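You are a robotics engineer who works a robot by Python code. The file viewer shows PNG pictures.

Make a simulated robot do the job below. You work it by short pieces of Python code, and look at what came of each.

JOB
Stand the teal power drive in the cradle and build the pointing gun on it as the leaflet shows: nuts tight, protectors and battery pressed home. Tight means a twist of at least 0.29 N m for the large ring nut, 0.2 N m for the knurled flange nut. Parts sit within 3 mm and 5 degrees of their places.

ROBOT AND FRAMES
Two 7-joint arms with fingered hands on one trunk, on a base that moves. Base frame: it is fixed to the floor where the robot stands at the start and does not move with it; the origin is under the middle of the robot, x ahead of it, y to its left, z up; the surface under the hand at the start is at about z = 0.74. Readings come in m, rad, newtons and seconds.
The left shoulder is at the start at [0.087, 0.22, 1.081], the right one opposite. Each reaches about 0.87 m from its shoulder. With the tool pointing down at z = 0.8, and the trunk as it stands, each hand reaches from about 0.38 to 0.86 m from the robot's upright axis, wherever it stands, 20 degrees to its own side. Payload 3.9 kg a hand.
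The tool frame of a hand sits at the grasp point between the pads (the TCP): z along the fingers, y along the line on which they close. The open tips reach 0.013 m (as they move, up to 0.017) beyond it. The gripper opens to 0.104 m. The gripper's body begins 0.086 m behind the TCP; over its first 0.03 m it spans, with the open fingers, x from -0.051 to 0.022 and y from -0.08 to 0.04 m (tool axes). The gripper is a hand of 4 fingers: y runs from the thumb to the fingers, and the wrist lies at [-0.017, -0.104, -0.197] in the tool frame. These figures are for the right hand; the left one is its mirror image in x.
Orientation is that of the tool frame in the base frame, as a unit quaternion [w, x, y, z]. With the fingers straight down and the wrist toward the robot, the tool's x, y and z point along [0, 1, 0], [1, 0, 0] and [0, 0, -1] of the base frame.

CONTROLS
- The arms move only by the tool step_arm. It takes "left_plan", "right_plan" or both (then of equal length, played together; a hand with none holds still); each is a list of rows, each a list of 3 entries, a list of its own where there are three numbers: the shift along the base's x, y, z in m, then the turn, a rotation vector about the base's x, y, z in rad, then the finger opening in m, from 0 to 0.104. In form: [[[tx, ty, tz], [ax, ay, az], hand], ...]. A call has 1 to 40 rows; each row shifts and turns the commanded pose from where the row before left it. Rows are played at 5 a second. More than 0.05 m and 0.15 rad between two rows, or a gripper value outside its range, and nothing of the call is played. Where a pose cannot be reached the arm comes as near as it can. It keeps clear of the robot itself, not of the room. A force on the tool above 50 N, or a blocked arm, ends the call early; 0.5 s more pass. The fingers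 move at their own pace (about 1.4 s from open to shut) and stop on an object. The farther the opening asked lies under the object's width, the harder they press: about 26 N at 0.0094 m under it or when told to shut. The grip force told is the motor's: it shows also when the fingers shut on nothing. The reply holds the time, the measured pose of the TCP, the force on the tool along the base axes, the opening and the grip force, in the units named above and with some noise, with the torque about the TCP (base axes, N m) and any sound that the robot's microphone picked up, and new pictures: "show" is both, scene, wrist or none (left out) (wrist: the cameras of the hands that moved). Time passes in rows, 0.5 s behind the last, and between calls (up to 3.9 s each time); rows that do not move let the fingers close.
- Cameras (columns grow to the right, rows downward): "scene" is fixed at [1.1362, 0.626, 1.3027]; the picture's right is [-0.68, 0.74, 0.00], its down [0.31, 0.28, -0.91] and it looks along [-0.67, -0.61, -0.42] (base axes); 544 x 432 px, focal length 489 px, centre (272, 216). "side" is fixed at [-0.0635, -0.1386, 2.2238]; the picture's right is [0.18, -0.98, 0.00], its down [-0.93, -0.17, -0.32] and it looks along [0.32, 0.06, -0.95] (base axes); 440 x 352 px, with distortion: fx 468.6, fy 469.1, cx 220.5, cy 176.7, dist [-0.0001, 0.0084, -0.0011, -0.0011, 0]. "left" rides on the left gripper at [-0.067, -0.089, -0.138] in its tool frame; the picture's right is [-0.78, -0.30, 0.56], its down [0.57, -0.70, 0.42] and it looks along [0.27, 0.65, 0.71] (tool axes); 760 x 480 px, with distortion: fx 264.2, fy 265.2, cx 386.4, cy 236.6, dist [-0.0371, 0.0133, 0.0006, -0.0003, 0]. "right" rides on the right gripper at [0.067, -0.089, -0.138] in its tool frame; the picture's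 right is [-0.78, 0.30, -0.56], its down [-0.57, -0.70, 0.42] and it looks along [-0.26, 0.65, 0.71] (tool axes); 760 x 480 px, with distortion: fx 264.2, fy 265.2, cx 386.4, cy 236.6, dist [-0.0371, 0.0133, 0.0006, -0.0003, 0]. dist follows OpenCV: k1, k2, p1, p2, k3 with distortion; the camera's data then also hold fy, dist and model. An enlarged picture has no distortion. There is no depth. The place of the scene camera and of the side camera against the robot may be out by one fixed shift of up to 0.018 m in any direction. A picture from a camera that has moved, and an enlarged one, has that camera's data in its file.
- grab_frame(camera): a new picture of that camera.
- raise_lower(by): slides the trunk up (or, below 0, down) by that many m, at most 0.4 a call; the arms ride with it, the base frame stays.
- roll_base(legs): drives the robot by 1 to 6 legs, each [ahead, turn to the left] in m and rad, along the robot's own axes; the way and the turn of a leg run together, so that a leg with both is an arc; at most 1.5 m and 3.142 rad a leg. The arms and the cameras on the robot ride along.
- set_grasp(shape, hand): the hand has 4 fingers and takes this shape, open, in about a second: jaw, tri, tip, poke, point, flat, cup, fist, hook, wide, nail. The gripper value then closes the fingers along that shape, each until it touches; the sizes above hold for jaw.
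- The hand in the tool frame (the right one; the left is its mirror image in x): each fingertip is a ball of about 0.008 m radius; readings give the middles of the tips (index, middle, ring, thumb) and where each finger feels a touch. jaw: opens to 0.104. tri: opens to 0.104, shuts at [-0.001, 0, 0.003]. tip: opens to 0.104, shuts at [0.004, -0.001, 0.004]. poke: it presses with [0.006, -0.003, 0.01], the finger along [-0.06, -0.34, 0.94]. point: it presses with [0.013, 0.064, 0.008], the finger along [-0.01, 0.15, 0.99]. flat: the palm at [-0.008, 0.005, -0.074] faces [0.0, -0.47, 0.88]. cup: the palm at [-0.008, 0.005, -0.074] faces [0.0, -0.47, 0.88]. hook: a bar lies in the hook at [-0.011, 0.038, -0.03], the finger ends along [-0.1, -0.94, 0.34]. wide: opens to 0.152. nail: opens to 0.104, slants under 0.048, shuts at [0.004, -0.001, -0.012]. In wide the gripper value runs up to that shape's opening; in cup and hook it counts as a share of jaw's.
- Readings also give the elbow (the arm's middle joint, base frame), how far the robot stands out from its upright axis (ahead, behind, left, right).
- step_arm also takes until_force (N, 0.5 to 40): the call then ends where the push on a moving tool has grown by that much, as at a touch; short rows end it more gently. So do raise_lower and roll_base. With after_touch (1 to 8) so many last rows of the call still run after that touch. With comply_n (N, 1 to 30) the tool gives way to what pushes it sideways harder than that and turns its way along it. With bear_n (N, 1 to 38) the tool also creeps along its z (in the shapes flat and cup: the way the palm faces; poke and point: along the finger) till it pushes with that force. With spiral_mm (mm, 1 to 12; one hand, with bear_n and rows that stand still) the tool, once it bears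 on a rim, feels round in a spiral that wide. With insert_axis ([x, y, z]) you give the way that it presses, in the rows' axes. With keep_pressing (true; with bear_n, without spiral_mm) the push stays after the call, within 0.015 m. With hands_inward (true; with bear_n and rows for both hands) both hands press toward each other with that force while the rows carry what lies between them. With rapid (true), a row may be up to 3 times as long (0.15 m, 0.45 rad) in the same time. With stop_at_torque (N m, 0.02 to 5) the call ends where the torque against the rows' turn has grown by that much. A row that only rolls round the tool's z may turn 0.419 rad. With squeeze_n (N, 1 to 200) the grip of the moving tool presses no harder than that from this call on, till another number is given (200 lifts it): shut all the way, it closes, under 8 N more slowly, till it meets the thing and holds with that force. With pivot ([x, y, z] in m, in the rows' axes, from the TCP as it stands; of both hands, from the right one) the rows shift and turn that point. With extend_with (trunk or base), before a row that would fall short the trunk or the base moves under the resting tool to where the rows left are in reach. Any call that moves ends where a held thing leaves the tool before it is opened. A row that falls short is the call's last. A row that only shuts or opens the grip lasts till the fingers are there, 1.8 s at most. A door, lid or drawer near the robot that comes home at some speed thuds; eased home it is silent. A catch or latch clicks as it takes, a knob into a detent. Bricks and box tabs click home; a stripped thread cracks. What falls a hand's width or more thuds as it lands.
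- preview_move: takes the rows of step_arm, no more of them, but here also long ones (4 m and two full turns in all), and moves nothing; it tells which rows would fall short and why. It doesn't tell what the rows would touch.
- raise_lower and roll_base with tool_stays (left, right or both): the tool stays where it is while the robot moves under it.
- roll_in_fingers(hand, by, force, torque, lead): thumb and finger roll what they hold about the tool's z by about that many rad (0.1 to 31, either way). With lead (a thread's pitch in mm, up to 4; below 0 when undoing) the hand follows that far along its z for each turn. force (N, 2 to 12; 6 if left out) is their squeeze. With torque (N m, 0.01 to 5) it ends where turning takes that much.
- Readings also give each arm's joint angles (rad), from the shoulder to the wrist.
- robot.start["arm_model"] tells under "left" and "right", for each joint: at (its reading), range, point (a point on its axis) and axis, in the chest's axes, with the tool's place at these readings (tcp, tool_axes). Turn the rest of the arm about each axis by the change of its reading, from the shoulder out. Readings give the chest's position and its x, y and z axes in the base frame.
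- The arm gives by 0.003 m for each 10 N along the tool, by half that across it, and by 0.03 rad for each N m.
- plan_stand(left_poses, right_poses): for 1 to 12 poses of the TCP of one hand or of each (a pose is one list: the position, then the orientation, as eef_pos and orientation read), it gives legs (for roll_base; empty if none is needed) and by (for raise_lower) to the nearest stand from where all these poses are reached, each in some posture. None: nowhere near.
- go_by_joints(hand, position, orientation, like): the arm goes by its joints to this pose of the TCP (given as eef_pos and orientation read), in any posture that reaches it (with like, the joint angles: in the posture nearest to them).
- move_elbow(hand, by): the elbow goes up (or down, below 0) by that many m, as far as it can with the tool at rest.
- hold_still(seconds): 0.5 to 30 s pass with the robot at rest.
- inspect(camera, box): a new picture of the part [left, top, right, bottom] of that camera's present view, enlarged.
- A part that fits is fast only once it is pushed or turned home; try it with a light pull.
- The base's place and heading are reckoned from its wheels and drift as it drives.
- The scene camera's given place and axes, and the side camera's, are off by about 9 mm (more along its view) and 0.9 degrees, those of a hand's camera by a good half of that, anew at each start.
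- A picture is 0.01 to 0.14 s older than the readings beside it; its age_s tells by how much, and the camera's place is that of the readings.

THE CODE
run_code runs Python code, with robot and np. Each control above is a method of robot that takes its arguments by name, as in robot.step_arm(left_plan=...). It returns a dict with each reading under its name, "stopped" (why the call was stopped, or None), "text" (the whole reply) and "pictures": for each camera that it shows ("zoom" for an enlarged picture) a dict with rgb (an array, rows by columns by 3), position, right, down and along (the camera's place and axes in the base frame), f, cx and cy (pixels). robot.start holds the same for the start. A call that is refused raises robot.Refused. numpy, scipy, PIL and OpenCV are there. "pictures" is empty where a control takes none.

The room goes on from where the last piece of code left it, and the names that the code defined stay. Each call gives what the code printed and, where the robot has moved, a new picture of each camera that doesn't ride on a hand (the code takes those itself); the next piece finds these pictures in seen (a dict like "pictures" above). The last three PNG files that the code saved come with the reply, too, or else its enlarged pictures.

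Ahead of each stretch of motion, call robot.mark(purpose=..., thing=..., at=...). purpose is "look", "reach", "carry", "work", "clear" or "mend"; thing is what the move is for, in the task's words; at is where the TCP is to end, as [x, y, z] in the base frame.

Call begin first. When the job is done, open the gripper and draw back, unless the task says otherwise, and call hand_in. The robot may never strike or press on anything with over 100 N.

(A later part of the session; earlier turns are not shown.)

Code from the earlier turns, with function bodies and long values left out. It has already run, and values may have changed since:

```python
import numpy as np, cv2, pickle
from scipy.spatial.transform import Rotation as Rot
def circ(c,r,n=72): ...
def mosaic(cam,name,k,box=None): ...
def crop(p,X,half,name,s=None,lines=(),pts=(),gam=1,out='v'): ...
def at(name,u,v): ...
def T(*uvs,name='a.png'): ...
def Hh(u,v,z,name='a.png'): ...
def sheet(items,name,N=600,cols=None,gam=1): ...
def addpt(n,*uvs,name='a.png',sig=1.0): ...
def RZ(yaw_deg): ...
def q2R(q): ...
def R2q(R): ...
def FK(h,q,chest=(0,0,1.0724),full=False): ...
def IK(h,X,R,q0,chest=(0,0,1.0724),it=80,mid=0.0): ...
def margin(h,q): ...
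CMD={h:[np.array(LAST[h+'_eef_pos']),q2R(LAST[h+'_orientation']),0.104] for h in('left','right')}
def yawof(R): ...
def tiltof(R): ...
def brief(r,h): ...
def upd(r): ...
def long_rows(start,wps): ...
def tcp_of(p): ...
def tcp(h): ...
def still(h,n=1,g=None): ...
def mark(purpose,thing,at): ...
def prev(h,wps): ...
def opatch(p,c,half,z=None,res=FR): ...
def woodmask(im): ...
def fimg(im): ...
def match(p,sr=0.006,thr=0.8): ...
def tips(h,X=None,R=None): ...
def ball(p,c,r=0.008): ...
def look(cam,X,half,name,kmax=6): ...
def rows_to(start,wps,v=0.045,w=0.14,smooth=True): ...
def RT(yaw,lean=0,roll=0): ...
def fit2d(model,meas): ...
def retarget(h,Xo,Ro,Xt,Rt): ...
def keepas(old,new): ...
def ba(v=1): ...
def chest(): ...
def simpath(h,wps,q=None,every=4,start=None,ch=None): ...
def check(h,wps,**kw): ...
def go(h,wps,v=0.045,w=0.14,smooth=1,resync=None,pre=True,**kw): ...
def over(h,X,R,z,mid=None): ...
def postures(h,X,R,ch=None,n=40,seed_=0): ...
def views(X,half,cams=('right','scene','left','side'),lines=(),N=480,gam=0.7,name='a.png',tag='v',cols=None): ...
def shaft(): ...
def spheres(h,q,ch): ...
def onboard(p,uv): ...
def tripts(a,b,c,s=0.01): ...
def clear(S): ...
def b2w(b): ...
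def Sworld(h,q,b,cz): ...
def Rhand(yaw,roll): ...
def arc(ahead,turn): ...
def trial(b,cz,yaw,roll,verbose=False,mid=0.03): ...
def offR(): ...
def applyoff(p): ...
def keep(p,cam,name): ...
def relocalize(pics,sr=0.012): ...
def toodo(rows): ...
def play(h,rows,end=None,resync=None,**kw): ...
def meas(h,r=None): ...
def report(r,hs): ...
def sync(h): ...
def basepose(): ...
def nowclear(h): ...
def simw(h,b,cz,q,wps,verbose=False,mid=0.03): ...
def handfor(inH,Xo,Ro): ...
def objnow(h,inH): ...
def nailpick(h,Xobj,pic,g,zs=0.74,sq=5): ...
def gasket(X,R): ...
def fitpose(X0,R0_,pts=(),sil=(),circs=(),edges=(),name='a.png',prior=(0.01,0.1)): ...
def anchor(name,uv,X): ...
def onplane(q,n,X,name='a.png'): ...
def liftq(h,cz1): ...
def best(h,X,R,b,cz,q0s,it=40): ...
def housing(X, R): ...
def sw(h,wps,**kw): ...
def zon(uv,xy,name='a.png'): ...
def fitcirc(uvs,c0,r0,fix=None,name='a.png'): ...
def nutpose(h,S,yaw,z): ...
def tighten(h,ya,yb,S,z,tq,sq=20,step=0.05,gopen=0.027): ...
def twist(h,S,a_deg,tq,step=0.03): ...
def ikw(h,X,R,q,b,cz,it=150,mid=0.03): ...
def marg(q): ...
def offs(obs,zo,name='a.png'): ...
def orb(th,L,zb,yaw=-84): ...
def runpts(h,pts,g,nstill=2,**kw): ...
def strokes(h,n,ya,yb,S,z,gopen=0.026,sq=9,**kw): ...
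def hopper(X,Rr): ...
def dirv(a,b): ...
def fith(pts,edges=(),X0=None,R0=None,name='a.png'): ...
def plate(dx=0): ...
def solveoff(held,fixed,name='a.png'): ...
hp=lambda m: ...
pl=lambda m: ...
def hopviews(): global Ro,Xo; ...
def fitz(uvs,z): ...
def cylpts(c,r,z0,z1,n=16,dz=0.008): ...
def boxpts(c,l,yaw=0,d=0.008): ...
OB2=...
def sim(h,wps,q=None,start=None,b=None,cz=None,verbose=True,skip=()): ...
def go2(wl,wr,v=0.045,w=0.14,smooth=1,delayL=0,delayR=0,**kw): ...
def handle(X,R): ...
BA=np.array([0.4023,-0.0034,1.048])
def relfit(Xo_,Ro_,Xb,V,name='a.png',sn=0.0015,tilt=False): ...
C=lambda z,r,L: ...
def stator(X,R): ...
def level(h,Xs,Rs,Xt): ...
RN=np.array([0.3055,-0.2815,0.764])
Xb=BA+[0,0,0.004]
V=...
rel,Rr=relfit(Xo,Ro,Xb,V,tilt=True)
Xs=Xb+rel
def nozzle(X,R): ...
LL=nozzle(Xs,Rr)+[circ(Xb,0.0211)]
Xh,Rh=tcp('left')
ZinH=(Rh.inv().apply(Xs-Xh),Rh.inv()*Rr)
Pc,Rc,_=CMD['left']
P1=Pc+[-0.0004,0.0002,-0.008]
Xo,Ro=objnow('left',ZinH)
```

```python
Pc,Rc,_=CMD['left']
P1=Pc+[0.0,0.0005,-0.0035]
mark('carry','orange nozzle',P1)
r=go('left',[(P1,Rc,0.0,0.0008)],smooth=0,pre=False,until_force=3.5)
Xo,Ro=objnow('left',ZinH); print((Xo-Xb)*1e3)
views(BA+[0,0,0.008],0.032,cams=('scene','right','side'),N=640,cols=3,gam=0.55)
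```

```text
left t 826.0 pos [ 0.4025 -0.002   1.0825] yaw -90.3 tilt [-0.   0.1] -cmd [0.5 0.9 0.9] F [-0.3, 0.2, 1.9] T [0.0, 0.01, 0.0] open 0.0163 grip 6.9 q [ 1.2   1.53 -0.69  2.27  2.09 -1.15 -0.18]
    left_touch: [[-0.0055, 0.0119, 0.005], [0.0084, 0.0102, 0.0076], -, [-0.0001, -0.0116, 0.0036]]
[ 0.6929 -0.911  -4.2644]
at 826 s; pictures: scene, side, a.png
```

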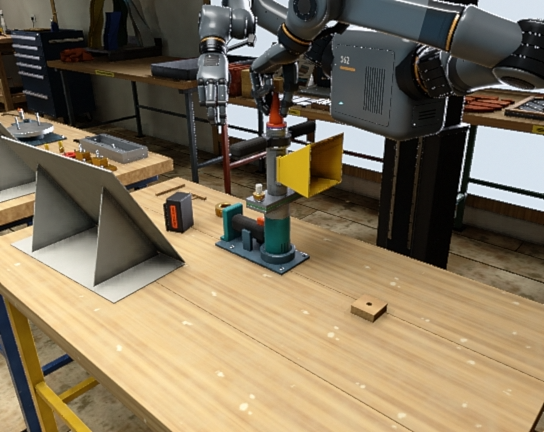

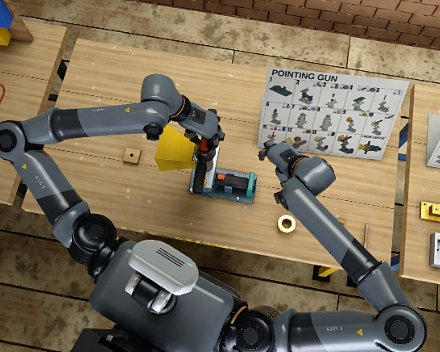

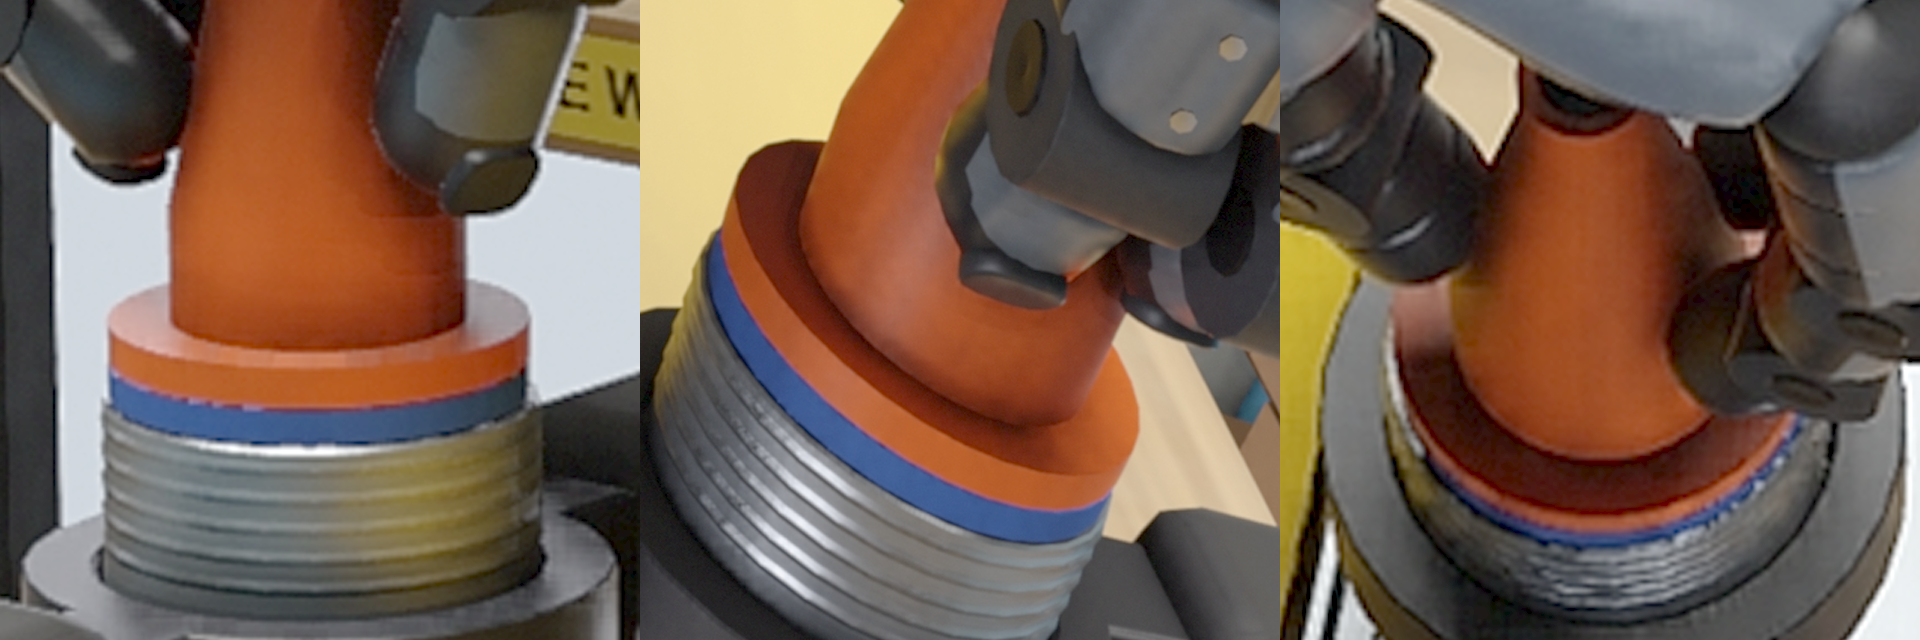

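```python
OB2.pop('nozzle',None); OB2['noz']=np.vstack([cylpts(BA,0.015,1.056,1.07),cylpts(BA,0.011,1.07,1.095),cylpts(BA,0.0066,1.095,1.117)])
OB2['handle']=np.vstack([boxpts([0.4023+s*0.0825,-0.0034,1.025],[0.085,0.026,0.025],0.8) for s in(-1,1)]+[cylpts(BA,0.03,1.013,1.031)])
for y0 in (60,90):
    print('pick yaw',y0)
    wps=[(np.array([RN[0]+0.02,RN[1]+0.02,0.88]),RZ(y0),0.08),(np.array([RN[0],RN[1],0.761]),RZ(y0),0.08),(np.array([0.33,-0.22,1.0]),RZ(y0),0),(np.array([0.385,-0.07,1.15]),RZ(100),0),(np.array([BA[0],BA[1],1.15]),RZ(100),0),(np.array([BA[0],BA[1],1.057]),RZ(100),0)]
    q,st=sim('right',wps); check('right',wps)
sim('right',[(st[0],RZ(y),0) for y in (115,130,145,160)],q=q,start=st)
sim('right',[(st[0],RZ(y),0) for y in (80,60,40,20,0,-20,-40,-60)],q=q,start=st);
```

```text
pick yaw 60
[ 0.326 -0.261  0.88 ] 60 e0.0000 dq0.09 [ 1.34  1.57 -1.48  2.31  1.91 -0.67 -0.54] {}
[ 0.306 -0.282  0.761] 60 e0.0000 dq0.05 [ 0.98  1.46 -1.46  2.2   1.69 -0.52 -0.62] {}
[ 0.33 -0.22  1.  ] 60 e0.0000 dq0.04 [ 1.2   1.54 -0.94  2.35  2.   -0.96 -0.3 ] {}
[ 0.385 -0.07   1.15 ] 100 e0.0000 dq0.08 [ 1.55  0.75 -0.76  1.69  2.18 -1.56 -0.61] {}
[ 0.402 -0.003  1.15 ] 100 e0.0000 dq0.05 [ 1.63  0.57 -0.8   1.57  2.09 -1.52 -0.56] {}
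[ 0.402 -0.003  1.057] 100 e0.0000 dq0.04 [ 1.46  0.58 -0.89  1.71  1.97 -1.4  -0.59] {'barrel': (0.02, 8), 'handle': (0.036, 8), 'noz': (-0.015, 3)}
pick yaw 90
[ 0.326 -0.261  0.88 ] 90 e0.0000 dq0.15 [ 1.2   1.4  -1.24  2.08  2.18 -1.06 -1.13] {}
[ 0.306 -0.282  0.761] 90 e0.0000 dq0.05 [ 0.86  1.29 -1.18  1.99  1.97 -0.98 -1.25] {}
[ 0.33 -0.22  1.  ] 90 e0.0000 dq0.04 [ 1.06  1.29 -0.73  2.12  2.16 -1.34 -0.81] {}
[ 0.385 -0.07   1.15 ] 100 e0.0000 dq0.06 [ 1.54  0.74 -0.74  1.69  2.16 -1.57 -0.6 ] {}
[ 0.402 -0.003  1.15 ] 100 e0.0000 dq0.05 [ 1.63  0.56 -0.8   1.57  2.09 -1.53 -0.56] {}
[ 0.402 -0.003  1.057] 100 e0.0000 dq0.04 [ 1.46  0.58 -0.88  1.71  1.97 -1.4  -0.59] {'barrel': (0.02, 8), 'handle': (0.036, 8), 'noz': (-0.015, 3)}
[ 0.402 -0.003  1.057] 115 e0.0000 dq0.07 [ 1.49  0.49 -0.87  1.57  2.06 -1.56 -0.86] {'barrel': (0.02, 8), 'handle': (0.036, 8), 'noz': (-0.015, 3)}
[ 0.402 -0.003  1.057] 130 e0.0000 dq0.06 [ 1.55  0.42 -0.89  1.42  2.15 -1.7  -1.11] {'barrel': (0.02, 8), 'handle': (0.036, 7), 'noz': (-0.015, 3)}
[ 0.402 -0.003  1.057] 145 e0.0000 dq0.06 [ 1.63  0.35 -0.95  1.29  2.22 -1.83 -1.36] {'barrel': (0.02, 8), 'handle': (0.035, 7), 'noz': (-0.015, 3)}
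[ 0.402 -0.003  1.057] 160 e0.0000 dq0.07 [ 1.73  0.28 -1.04  1.16  2.29 -1.94 -1.63] {'barrel': (0.02, 8), 'handle': (0.034, 8), 'noz': (-0.015, 3)}
[ 0.402 -0.003  1.057] 80 e0.0000 dq0.09 [ 1.45  0.68 -0.93  1.89  1.8  -1.24 -0.19] {'barrel': (0.02, 8), 'handle': (0.034, 9), 'noz': (-0.015, 3)}
[ 0.402 -0.003  1.057] 60 e0.0000 dq0.10 [ 1.48  0.76 -1.01  2.04  1.58 -1.15  0.27] {'barrel': (0.02, 8), 'handle': (0.033, 8), 'noz': (-0.015, 3)}
[ 0.402 -0.003  1.057] 40 e0.0000 dq0.10 [ 1.55  0.79 -1.1   2.14  1.36 -1.17  0.75] {'barrel': (0.02, 8), 'handle': (0.031, 8), 'noz': (-0.015, 3)}
[ 0.402 -0.003  1.057] 20 e0.0000 dq0.09 [ 1.65  0.77 -1.2   2.18  1.23 -1.29  1.19] {'barrel': (0.02, 8), 'handle': (0.031, 8), 'noz': (-0.015, 3)}
[ 0.402 -0.003  1.057] 0 e0.0000 dq0.08 [ 1.8   0.72 -1.3   2.16  1.23 -1.43  1.58] {'barrel': (0.02, 8), 'handle': (0.031, 8), 'noz': (-0.015, 3)}
[ 0.402 -0.003  1.057] -20 e0.0000 dq0.07 [ 1.99  0.64 -1.42  2.09  1.37 -1.53  1.93] {'barrel': (0.02, 8), 'handle': (0.032, 8), 'noz': (-0.015, 3)}
[ 0.402 -0.003  1.057] -40 e0.0000 dq0.06 [ 2.17  0.54 -1.53  1.97  1.6  -1.6   2.22] {'barrel': (0.02, 8), 'handle': (0.034, 8), 'noz': (-0.015, 3)}
[ 0.402 -0.003  1.057] -60 e0.0000 dq0.05 [ 2.31  0.42 -1.62  1.8   1.85 -1.64  2.45] {'barrel': (0.02, 8), 'handle': (0.035, 7), 'noz': (-0.015, 3)}
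at 826 s; pictures: scene, side
```

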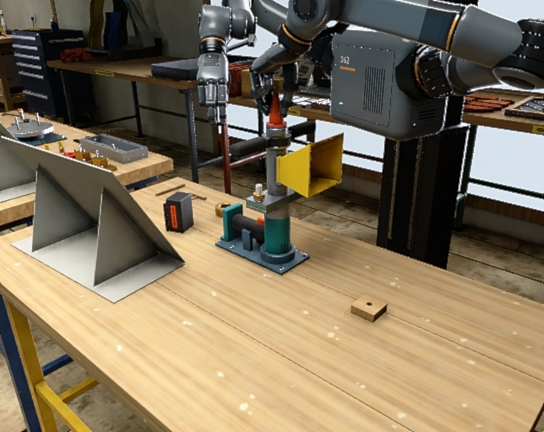

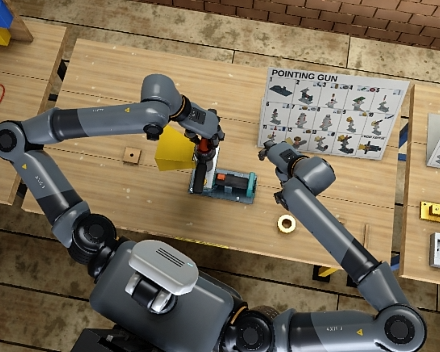

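```python
Pc,Rc,_=CMD['left']
mark('clear','orange nozzle',Pc+[0,0,0.065])
r=play('left',[[[0,0,0],[0,0,0],0.044]])
r=go('left',[(Pc+[0,0,0.02],Rc,0.05,0.012),(Pc+[0,0,0.062],Rc,0.05,0.025)],smooth=0,pre=False)
WL=[(np.array([0.42,0.10,1.15]),RZ(-90),0.055),(np.array([0.455,0.25,1.085]),RZ(-90),0.055)]
yN=80
WR=[(np.array([RN[0]+0.02,RN[1]+0.02,0.89]),RZ(70),0.08),(np.array([RN[0],RN[1],0.80]),RZ(yN),0.08,0.035)]
sim('right',WR); print(check('left',WL),check('right',WR))
mark('reach','large ring nut',WR[-1][0])
r=go2(WL,WR)
def nut(X,R): return [X+R.apply(l) for l in [circ([0,0,0.024],0.0284),circ([0,0,0.024],0.0166),circ([0,0,0],0.0284)]]
print(tips('right'))
views(RN,0.05,cams=('right','scene','side'),lines=nut(np.array([RN[0],RN[1],0.74]),Rot.identity()),N=640)
views(BA+[0,0,0.025],0.055,cams=('left','scene','side'),lines=nozzle(BA+[0,0,-0.0008],Rot.identity())[:3]+[circ(BA,0.022)],N=640,name='b.png',tag='w')
```

```text
left t 827.6 pos [ 0.4028 -0.0017  1.0821] yaw -90.3 tilt [-0.   0.1] -cmd [0.7 1.2 0.4] F [0.4, 0.4, -1.2] T [0.02, 0.01, 0.01] open 0.0418 grip 0.0 q [ 1.2   1.53 -0.69  2.27  2.09 -1.15 -0.18]
    left_mean force: [-0.3, -0.29, 0.75]
left t 828.8 pos [ 0.4008 -0.0001  1.1436] yaw -90.3 tilt [0. 0.] -cmd [-1.2  2.8 -0. ] F [0.0, 0.4, -0.5] T [0.0, 0.01, 0.02] open 0.0477 grip 0.0 q [ 1.3   1.49 -0.62  2.17  2.17 -1.29 -0.14]
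[ 0.326 -0.261  0.89 ] 70 e0.0000 dq0.11 [ 1.32  1.53 -1.4   2.23  2.08 -0.8  -0.78] {}
[ 0.306 -0.282  0.8  ] 80 e0.0000 dq0.06 [ 1.03  1.43 -1.32  2.11  2.03 -0.84 -1.09] {}
True True
left t 830.9 pos [0.4545 0.2506 1.0858] yaw -89.6 tilt [ 0.1 -0.2] -cmd [-0.5  0.6  0.8] F [-0.3, -0.4, -0.7] T [0.0, 0.02, -0.02] open 0.0548 grip 0.0 q [ 0.99  2.12 -0.78  1.93  2.64 -1.34 -1.08]
right t 830.9 pos [ 0.3059 -0.2819  0.7976] yaw 79.9 tilt [0.1 0.3] -cmd [ 0.4 -0.4 -2.4] F [-0.1, -0.1, 0.9] T [0.0, 0.01, 0.01] open 0.0827 grip 0.0 q [ 1.37  1.42 -1.7   2.09  2.2  -0.71 -1.19]
[[ 0.3039 -0.2333  0.794 ]
 [ 0.3249 -0.2371  0.7941]
 [ 0.3345 -0.295   0.8513]
 [ 0.2969 -0.3298  0.7942]]
at 831 s; pictures: scene, side, a.png, b.png
```

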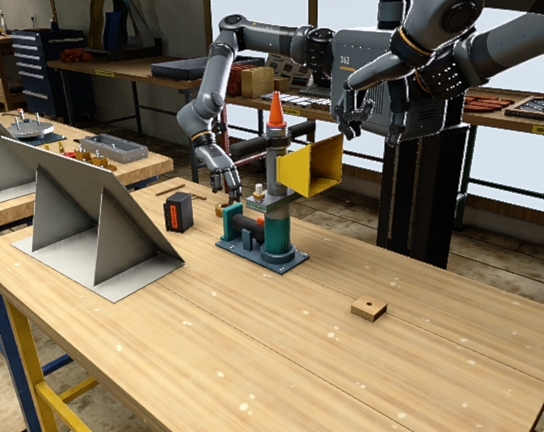

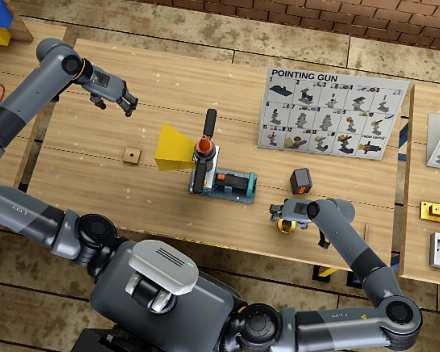

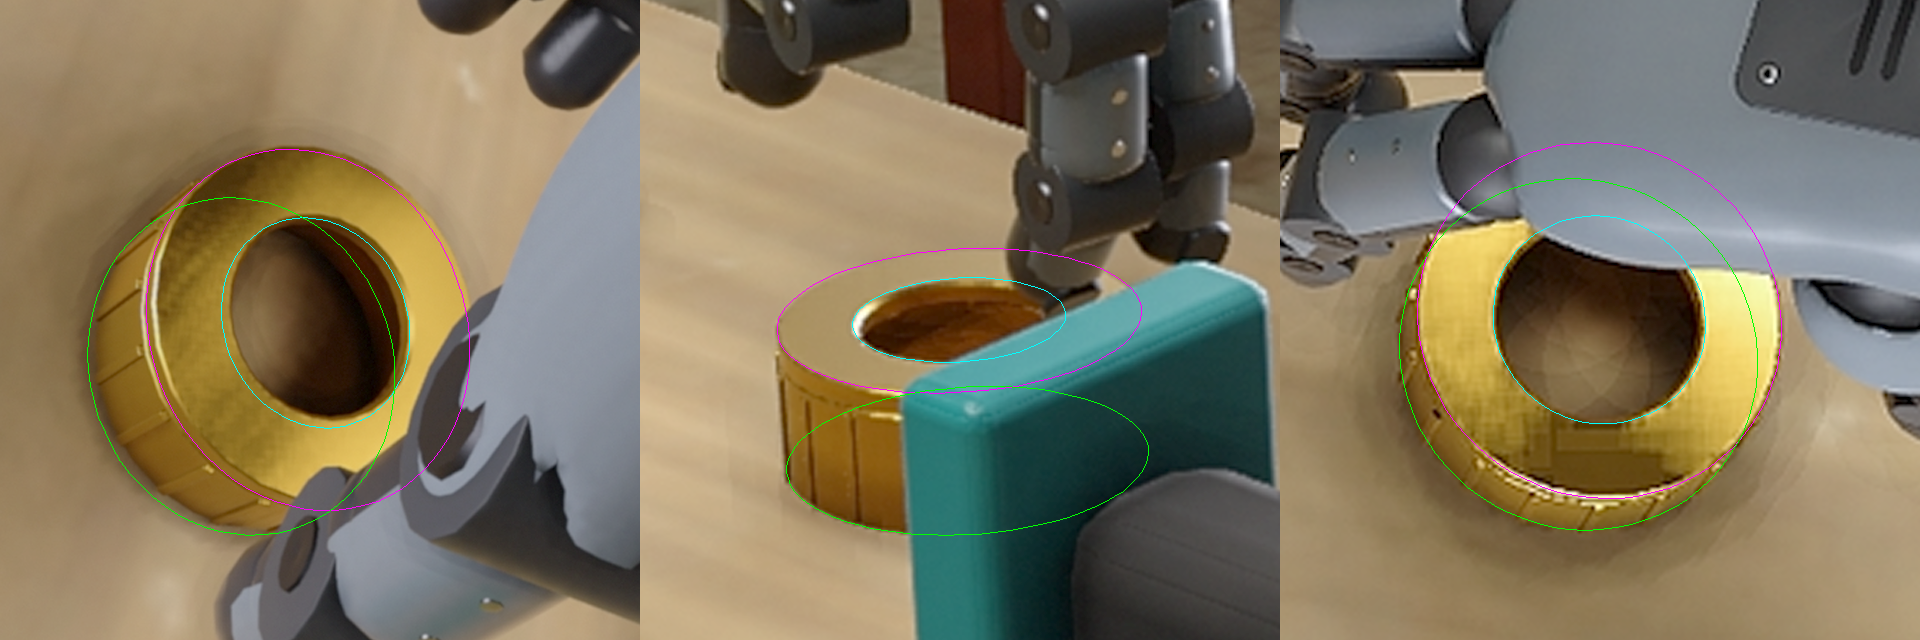

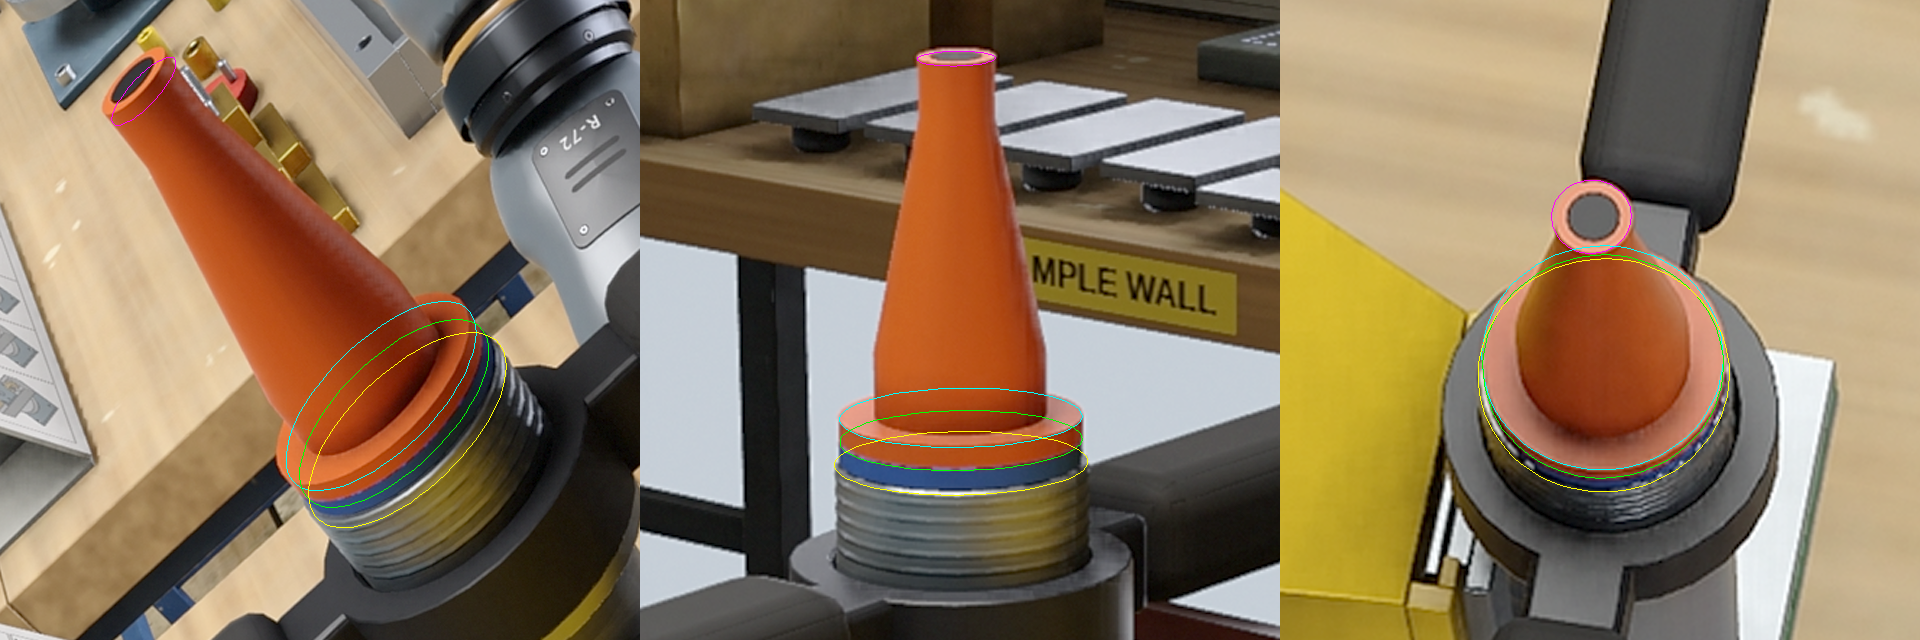

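```python
Pc,Rc,_=CMD['right']
Pg=np.array([0.3053,-0.2809,0.7625])
mark('reach','large ring nut',Pg)
r=go('right',[(Pg+[0,0,0.012],Rc,0.074,0.014),(Pg,Rc,0.07,0.006)],smooth=0,pre=False,until_force=3)
print(tips('right'))
r=play('right',[[[0,0,0],[0,0,0],0.0]]+[[[0,0,0],[0,0,0],0.0]]*2,squeeze_n=22)
print(tips('right'))
views(RN,0.05,cams=('right','scene','side'),lines=nut(np.array([RN[0],RN[1],0.74]),Rot.identity()),N=640)
```

```text
right t 832.9 pos [ 0.3059 -0.2811  0.7603] yaw 79.8 tilt [0.  0.3] -cmd [ 0.6 -0.2 -2.2] F [0.2, -0.2, -0.2] T [-0.04, 0.02, 0.02] open 0.0718 grip 0.1 q [ 1.29  1.35 -1.71  2.03  2.16 -0.66 -1.22]
[[ 0.302  -0.2378  0.7576]
 [ 0.3239 -0.2416  0.7564]
 [ 0.3345 -0.2942  0.8144]
 [ 0.2982 -0.3233  0.7578]]
right t 835.0 pos [ 0.3061 -0.2809  0.7598] yaw 79.8 tilt [0.  0.3] -cmd [ 0.8  0.  -2.7] F [0.5, 0.3, 0.4] T [-0.05, -0.01, 0.0] open 0.045 grip 22.1 q [ 1.29  1.35 -1.71  2.03  2.16 -0.66 -1.22]
    right_mean force: [0.12, 0.1, 0.07] | right_touch: [[0.0089, 0.0265, 0.0042], [-0.0086, 0.0251, 0.0038], -, [0.0002, -0.0284, 0.0032]]
[[ 0.3017 -0.249   0.756 ]
 [ 0.322  -0.2529  0.757 ]
 [ 0.3344 -0.2937  0.8222]
 [ 0.3    -0.3145  0.7575]]
at 835 s; pictures: scene, side, a.png
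```

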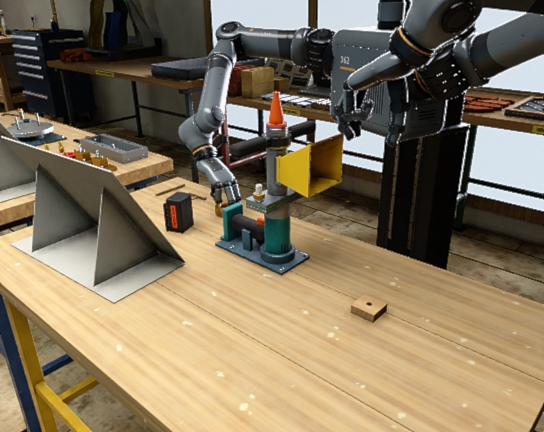

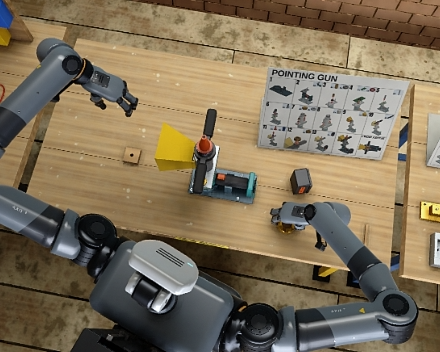

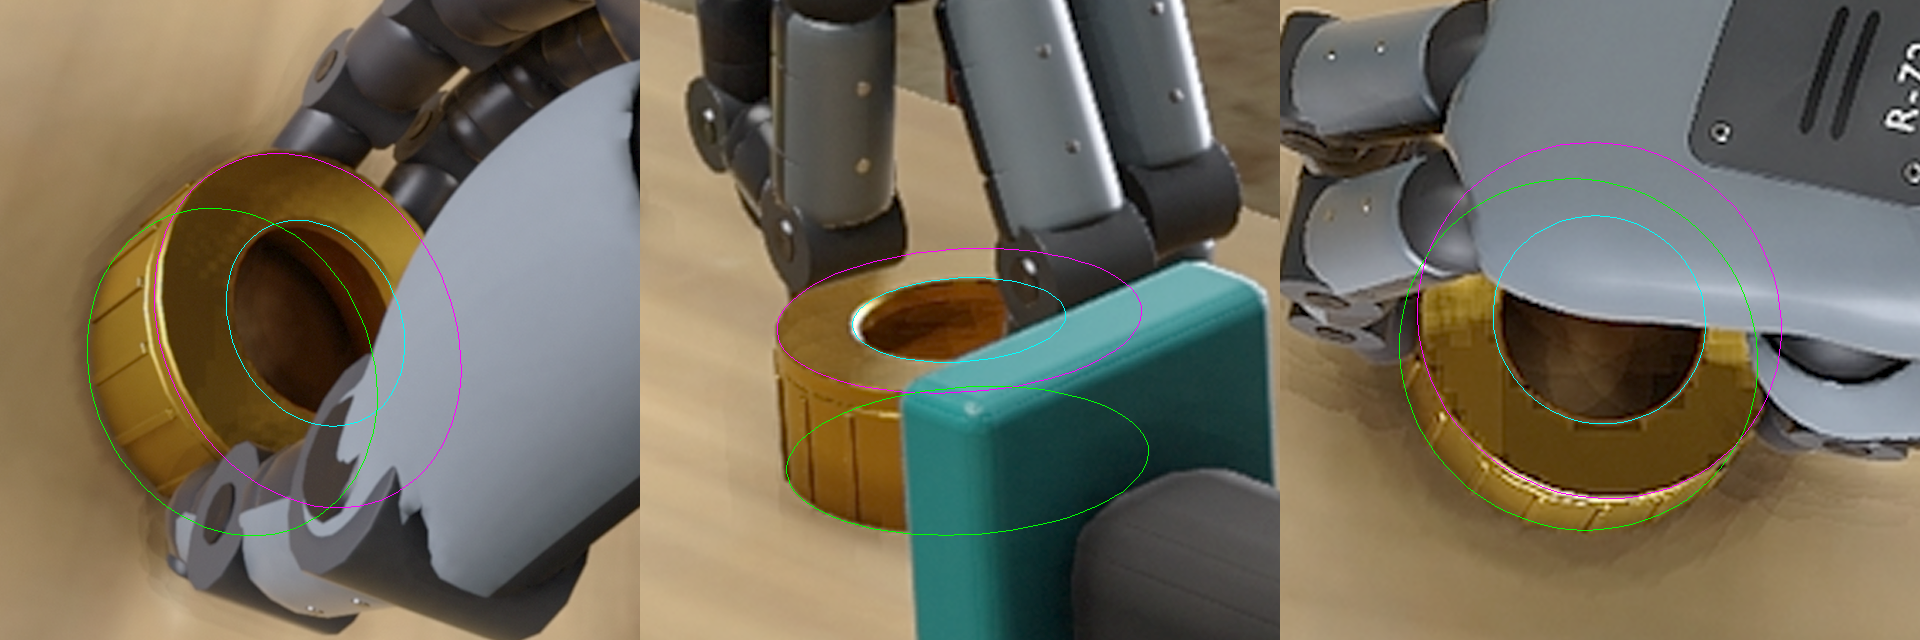

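```python
Pc,Rc,_=CMD['right']
y0=110
Pt=np.array([BA[0],BA[1]-0.0005,1.092])
WR=[(Pc+[0,0,0.02],Rc,0.0,0.01),(np.array([0.325,-0.235,0.97]),RZ(85),0.0),(np.array([0.365,-0.13,1.135]),RZ(98),0.0),(np.array([BA[0]-0.004,BA[1]-0.02,1.16]),RZ(y0),0.0),(np.array([BA[0],BA[1]-0.0005,1.157]),RZ(y0),0.0,0.012)]
q,st=sim('right',WR+[(Pt,RZ(y0),0)])
mark('carry','large ring nut',Pt)
r=go('right',WR)
Xo=tcp('right')[0]+[0,0,-0.020]
views(BA+[0,0,0.085],0.05,cams=('right','scene','left'),lines=nut(Xo,Rot.identity())+nozzle(BA+[0,0,-0.0008],Rot.identity())[:1],N=640,cols=3,gam=0.6)
```

```text
[ 0.305 -0.281  0.782] 80 e0.0000 dq0.07 [ 1.28  1.4  -1.64  2.08  2.14 -0.72 -1.18] {}
[ 0.325 -0.235  0.97 ] 85 e0.0000 dq0.07 [ 1.27  1.45 -1.07  2.17  2.25 -1.13 -0.89] {}
[ 0.365 -0.13   1.135] 98 e0.0000 dq0.05 [ 1.48  0.97 -0.76  1.82  2.26 -1.54 -0.67] {}
[ 0.398 -0.023  1.16 ] 110 e0.0000 dq0.07 [ 1.66  0.57 -0.79  1.49  2.19 -1.64 -0.74] {}
[ 0.402 -0.004  1.157] 110 e0.0000 dq0.03 [ 1.67  0.51 -0.8   1.45  2.17 -1.62 -0.74] {}
[ 0.402 -0.004  1.092] 110 e0.0000 dq0.03 [ 1.55  0.53 -0.85  1.57  2.09 -1.54 -0.76] {'noz': (0.007, 8)}
right t 839.0 pos [ 0.4044 -0.0023  1.1536] yaw 109.6 tilt [-0.3  0.2] -cmd [ 2.1  1.6 -3.4] F [1.0, -0.7, -1.5] T [-0.02, 0.01, 0.01] open 0.0448 grip 22.1 q [ 1.91  0.63 -1.14  1.42  2.47 -1.44 -0.9 ]
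    right_touch: [[0.0087, 0.0258, 0.004], [-0.0093, 0.025, 0.003], -, [0.0005, -0.0282, 0.0024]]
at 839 s; pictures: scene, side, a.png
```

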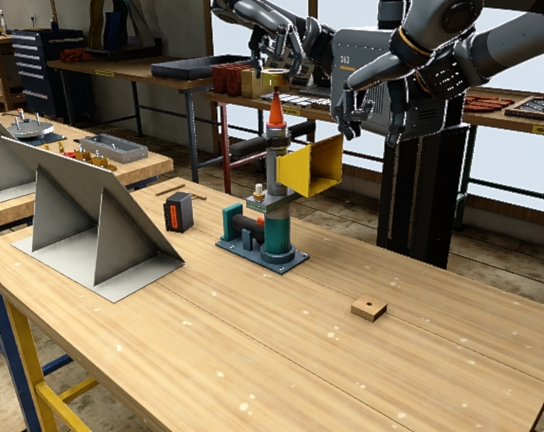

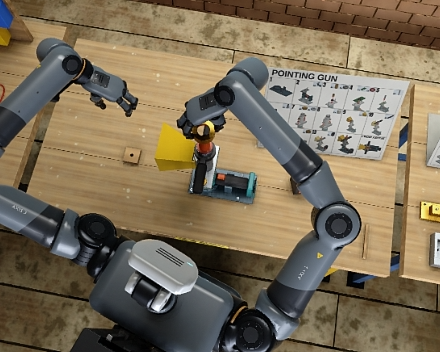

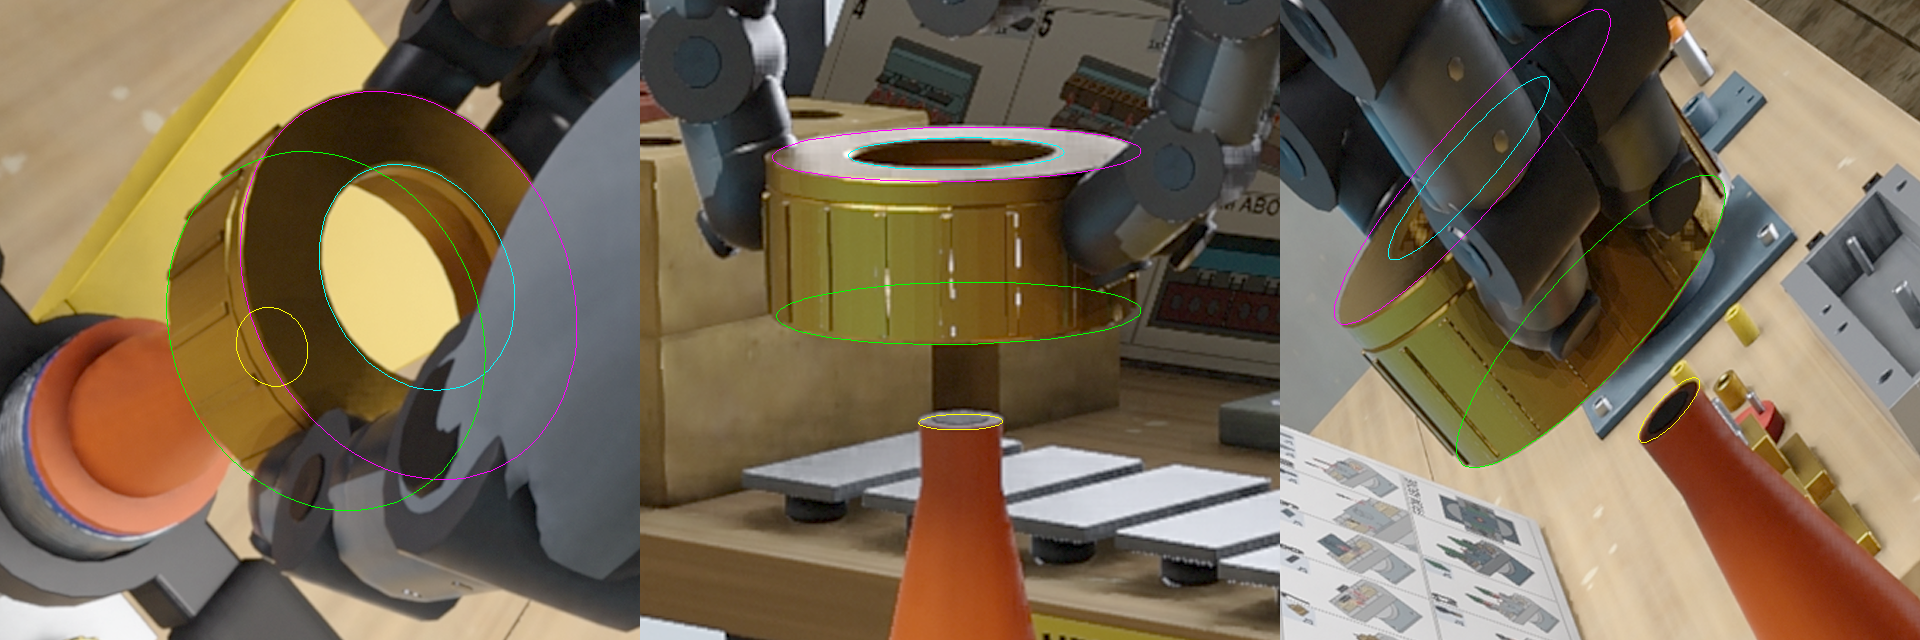

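```python
Pc,Rc,_=CMD['right']
P1=Pc+[-0.002,-0.001,-0.02]; P2=P1+[0,0,-0.045]; P3=P2+[0,0,-0.008]
mark('carry','large ring nut',P3)
r=go('right',[(P1,Rc,0.0,0.01),(P2,Rc,0.0,0.012),(P3,Rc,0.0,0.004)],smooth=0,pre=False,until_force=3)
Xo=tcp('right')[0]+[0,0,-0.020]; print((Xo-BA)*1e3)
views(BA+[0,0,0.015],0.042,cams=('right','scene','left','side'),N=800,cols=2,gam=0.6)
```

```text
right t 842.3 pos [ 0.4033 -0.0058  1.0815] yaw 109.6 tilt [-0.1  0.2] -cmd [ 3.  -0.9 -2.5] F [0.0, 0.9, -1.6] T [0.0, 0.02, 0.0] open 0.044 grip 21.9 q [ 1.81  0.66 -1.21  1.55  2.4  -1.32 -0.93]
    right_touch: [[0.0095, 0.0257, 0.0044], [-0.0093, 0.0248, 0.0048], -, [0.001, -0.0283, 0.0031]]
[ 1.4926 -3.0244 14.02  ]
at 842 s; pictures: scene, side, a.png
```

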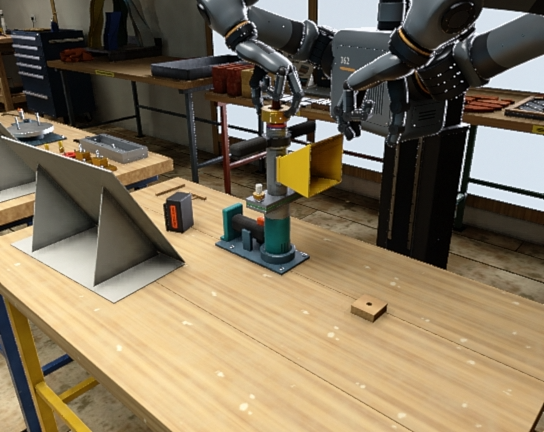

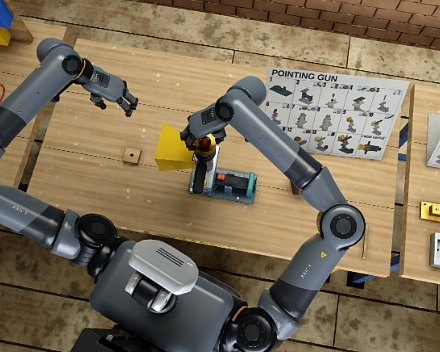

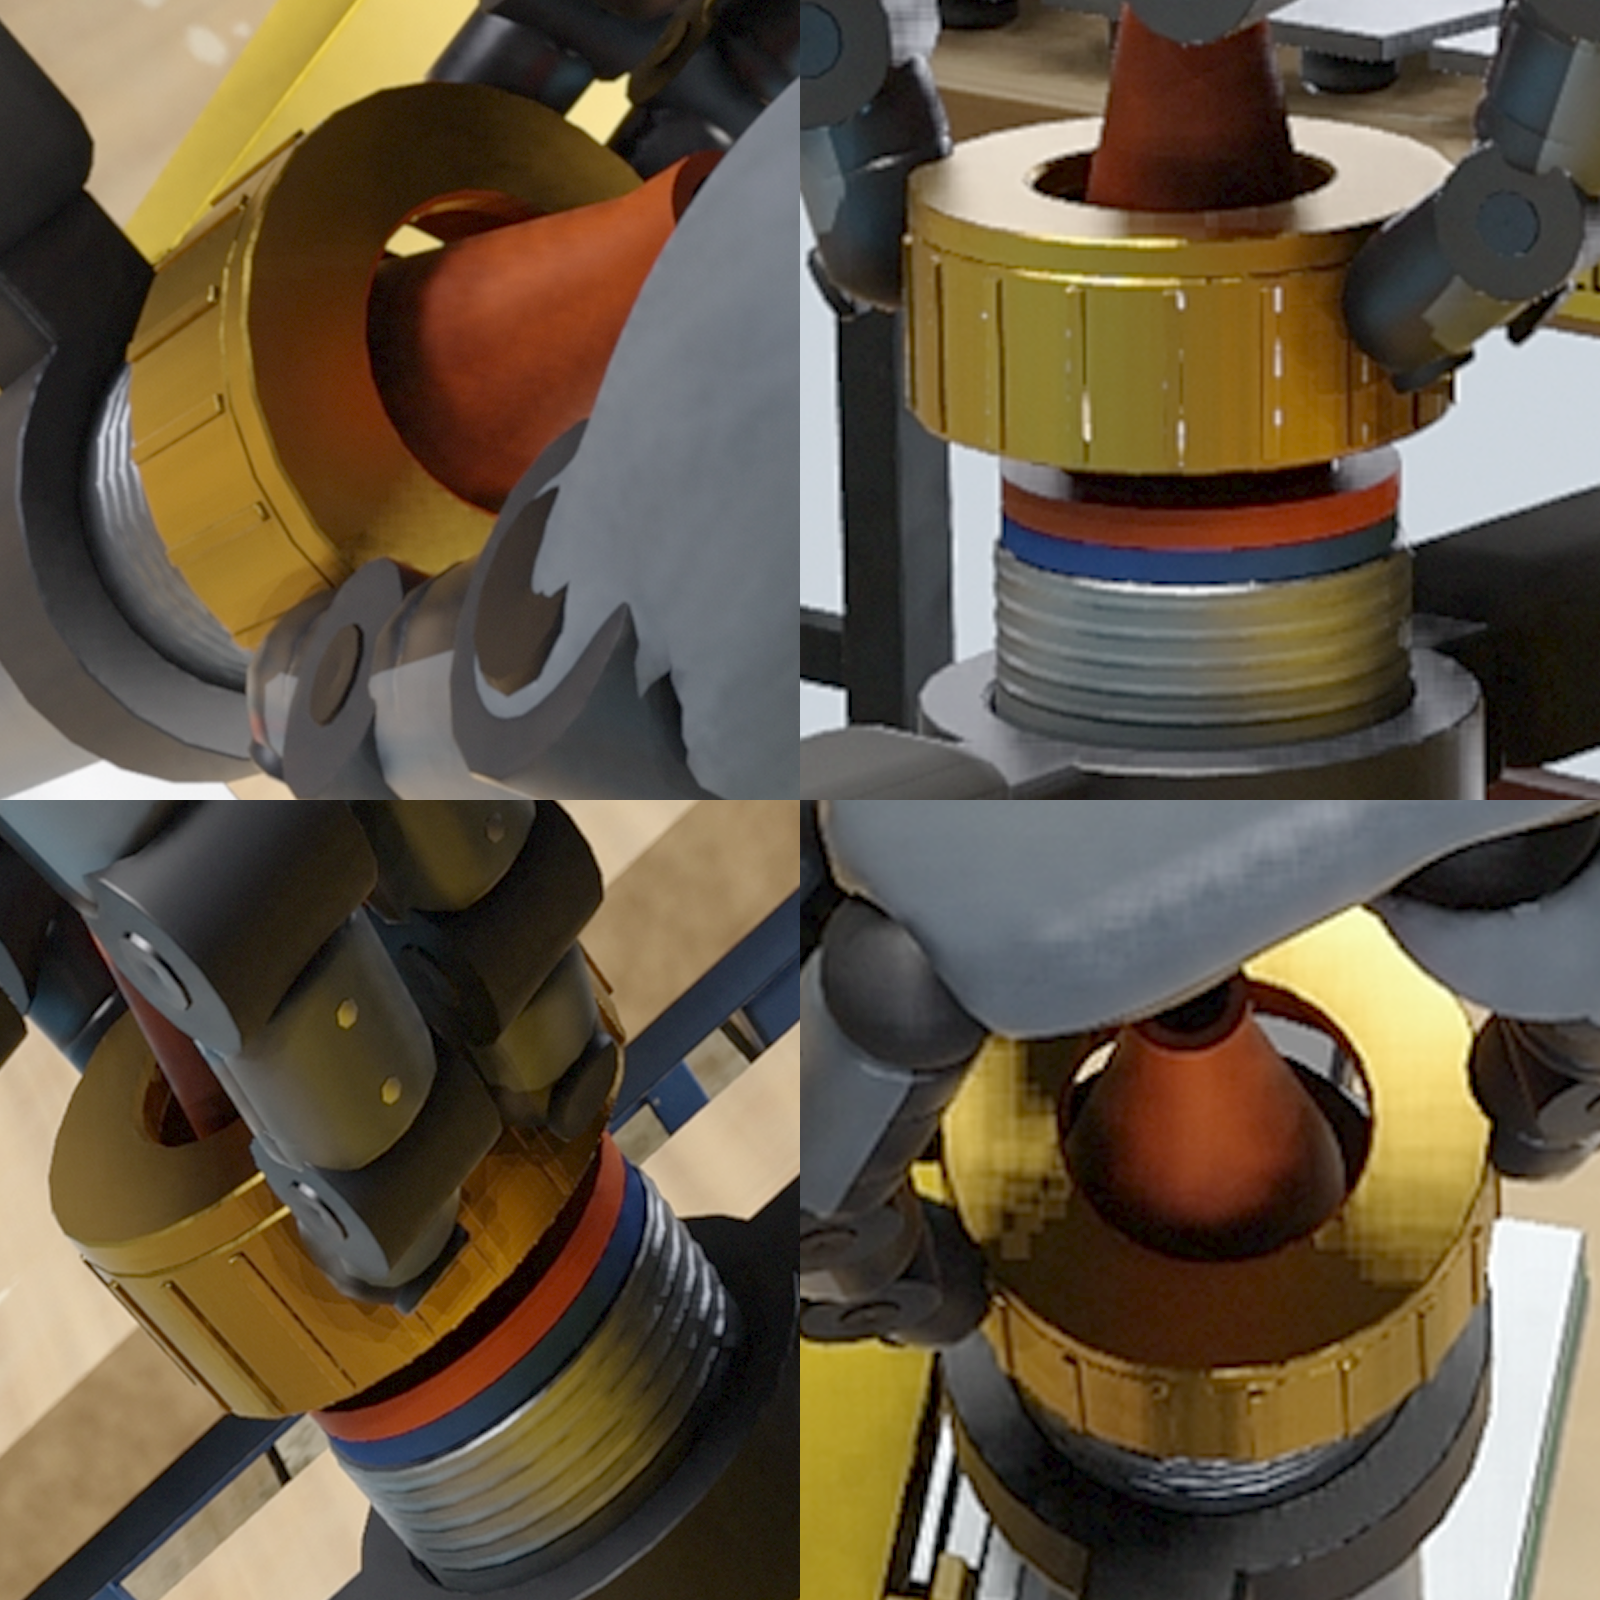

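```python
Xo=BA+[0.001,-0.002,0.0135]; Ro=Rot.identity()
V=[(C(0.024,0.028,[(440,82),(340,110),(270,190),(250,320),(275,470),(345,565),(560,115)])+C(0.024,0.0162,[(366,320),(400,225),(470,188),(420,465),(490,512)])+C(0,0.0284,[(130,400),(155,520),(225,635)]),
    C(-0.017,0.0298,[(18,500),(50,630),(140,735),(240,757),(50,350)])+C(-0.017,0.0228,[(80,490),(110,595),(190,675)])),
   (C(0.024,0.0166,[(1022,182),(1345,172)])+C(0.024,0.028,[(910,190),(1180,237),(1330,119)])+C(0,0.0284,[(1180,474),(1000,450),(1360,445)])+C(None,0.0288,[(904,380),(1457,390)]),
    C(None,0.0221,[(996,620),(1411,610)])+C(0,0.022,[(1203,592)])+C(0.008,0.021,[(1203,511)])),
   (C(0.024,0.028,[(50,1190),(90,1243),(200,1215),(80,1080)])+C(0,0.0284,[(250,1417),(350,1398),(480,1305),(570,1195),(615,1090)]),
    C(0.008,0.021,[(340,1415),(420,1390),(520,1315),(590,1210)])+C(0.004,0.0211,[(370,1442),(480,1385),(580,1280),(622,1180)])+C(None,0.0221,[(380,1515),(715,1290)])),
   (C(0.024,0.0162,[(1058,1115),(1215,1262),(1376,1115),(1290,985),(1110,1225),(1330,1215)])+C(0.024,0.028,[(945,1130),(1215,1368),(1488,1130),(1060,1320),(1380,1320)])+C(0,0.0284,[(1220,1460)]),
    C(0.069,0.0066,[(1135,1005),(1195,1053),(1252,990)])+C(-0.017,0.0298,[(1490,1340),(950,1350)])+C(-0.017,0.0228,[(1215,1515)]))]
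rel,Rr=relfit(Xo,Ro,BA,V,tilt=True)
Xs=BA+rel; Xh,Rh=tcp('right'); NinH=(Rh.inv().apply(Xs-Xh),Rh.inv()*Rr); print(NinH[0],Xh)
LL=nut(Xs,Rr)+[circ(BA,0.022)]
sheet([('v'+c,BA+[0,0,0.015],0.042,LL) for c in ('right','scene','left','side')],'b.png',N=600,cols=2,gam=0.55)
```

```text
shift [-1.43 -0.23  0.71] rel mm [-0.43 -2.23 14.21] tilt [0.73 0.55] views [[0.8, -1.4, 1.1], [0.6, 0.2, 0.5], [0.8, -2.7, -1.6], [0.1, -0.6, 0.4]] res [ 0.1 -0.2 -0.3  0.2 -0.8 -0.3  0.1  0.1 -0.  -0.4 -0.   0.3  0.2  0.3 -0.2  0.3 -0.4 -1.2  0.2  0.1  0.4  0.2 -0.1 -0.2 -0.5 -0.6 -0.1 -0.1 -0.4  0.5  0.6
  0.6 -0.1 -0.5  0.2 -0.1  0.1  0.1 -0.1 -0.2 -0.   0.2 -0.1 -0.1 -0.   0.2  0.1 -0.1 -0.5 -0.4  0.1  0.7  0.6 -0.1 -0.  -0.4 -0.3 -0.1 -0.1 -0.3 -0.1  0.2
 -0.2 -0.1  0.1  0.3 -0.3 -0.   0.9  0.   0.4  0.   1.1 -0.5]
[0.0015 0.0013 0.0198] [ 0.4038 -0.0064  1.082 ]
at 842 s; pictures: b.png
```

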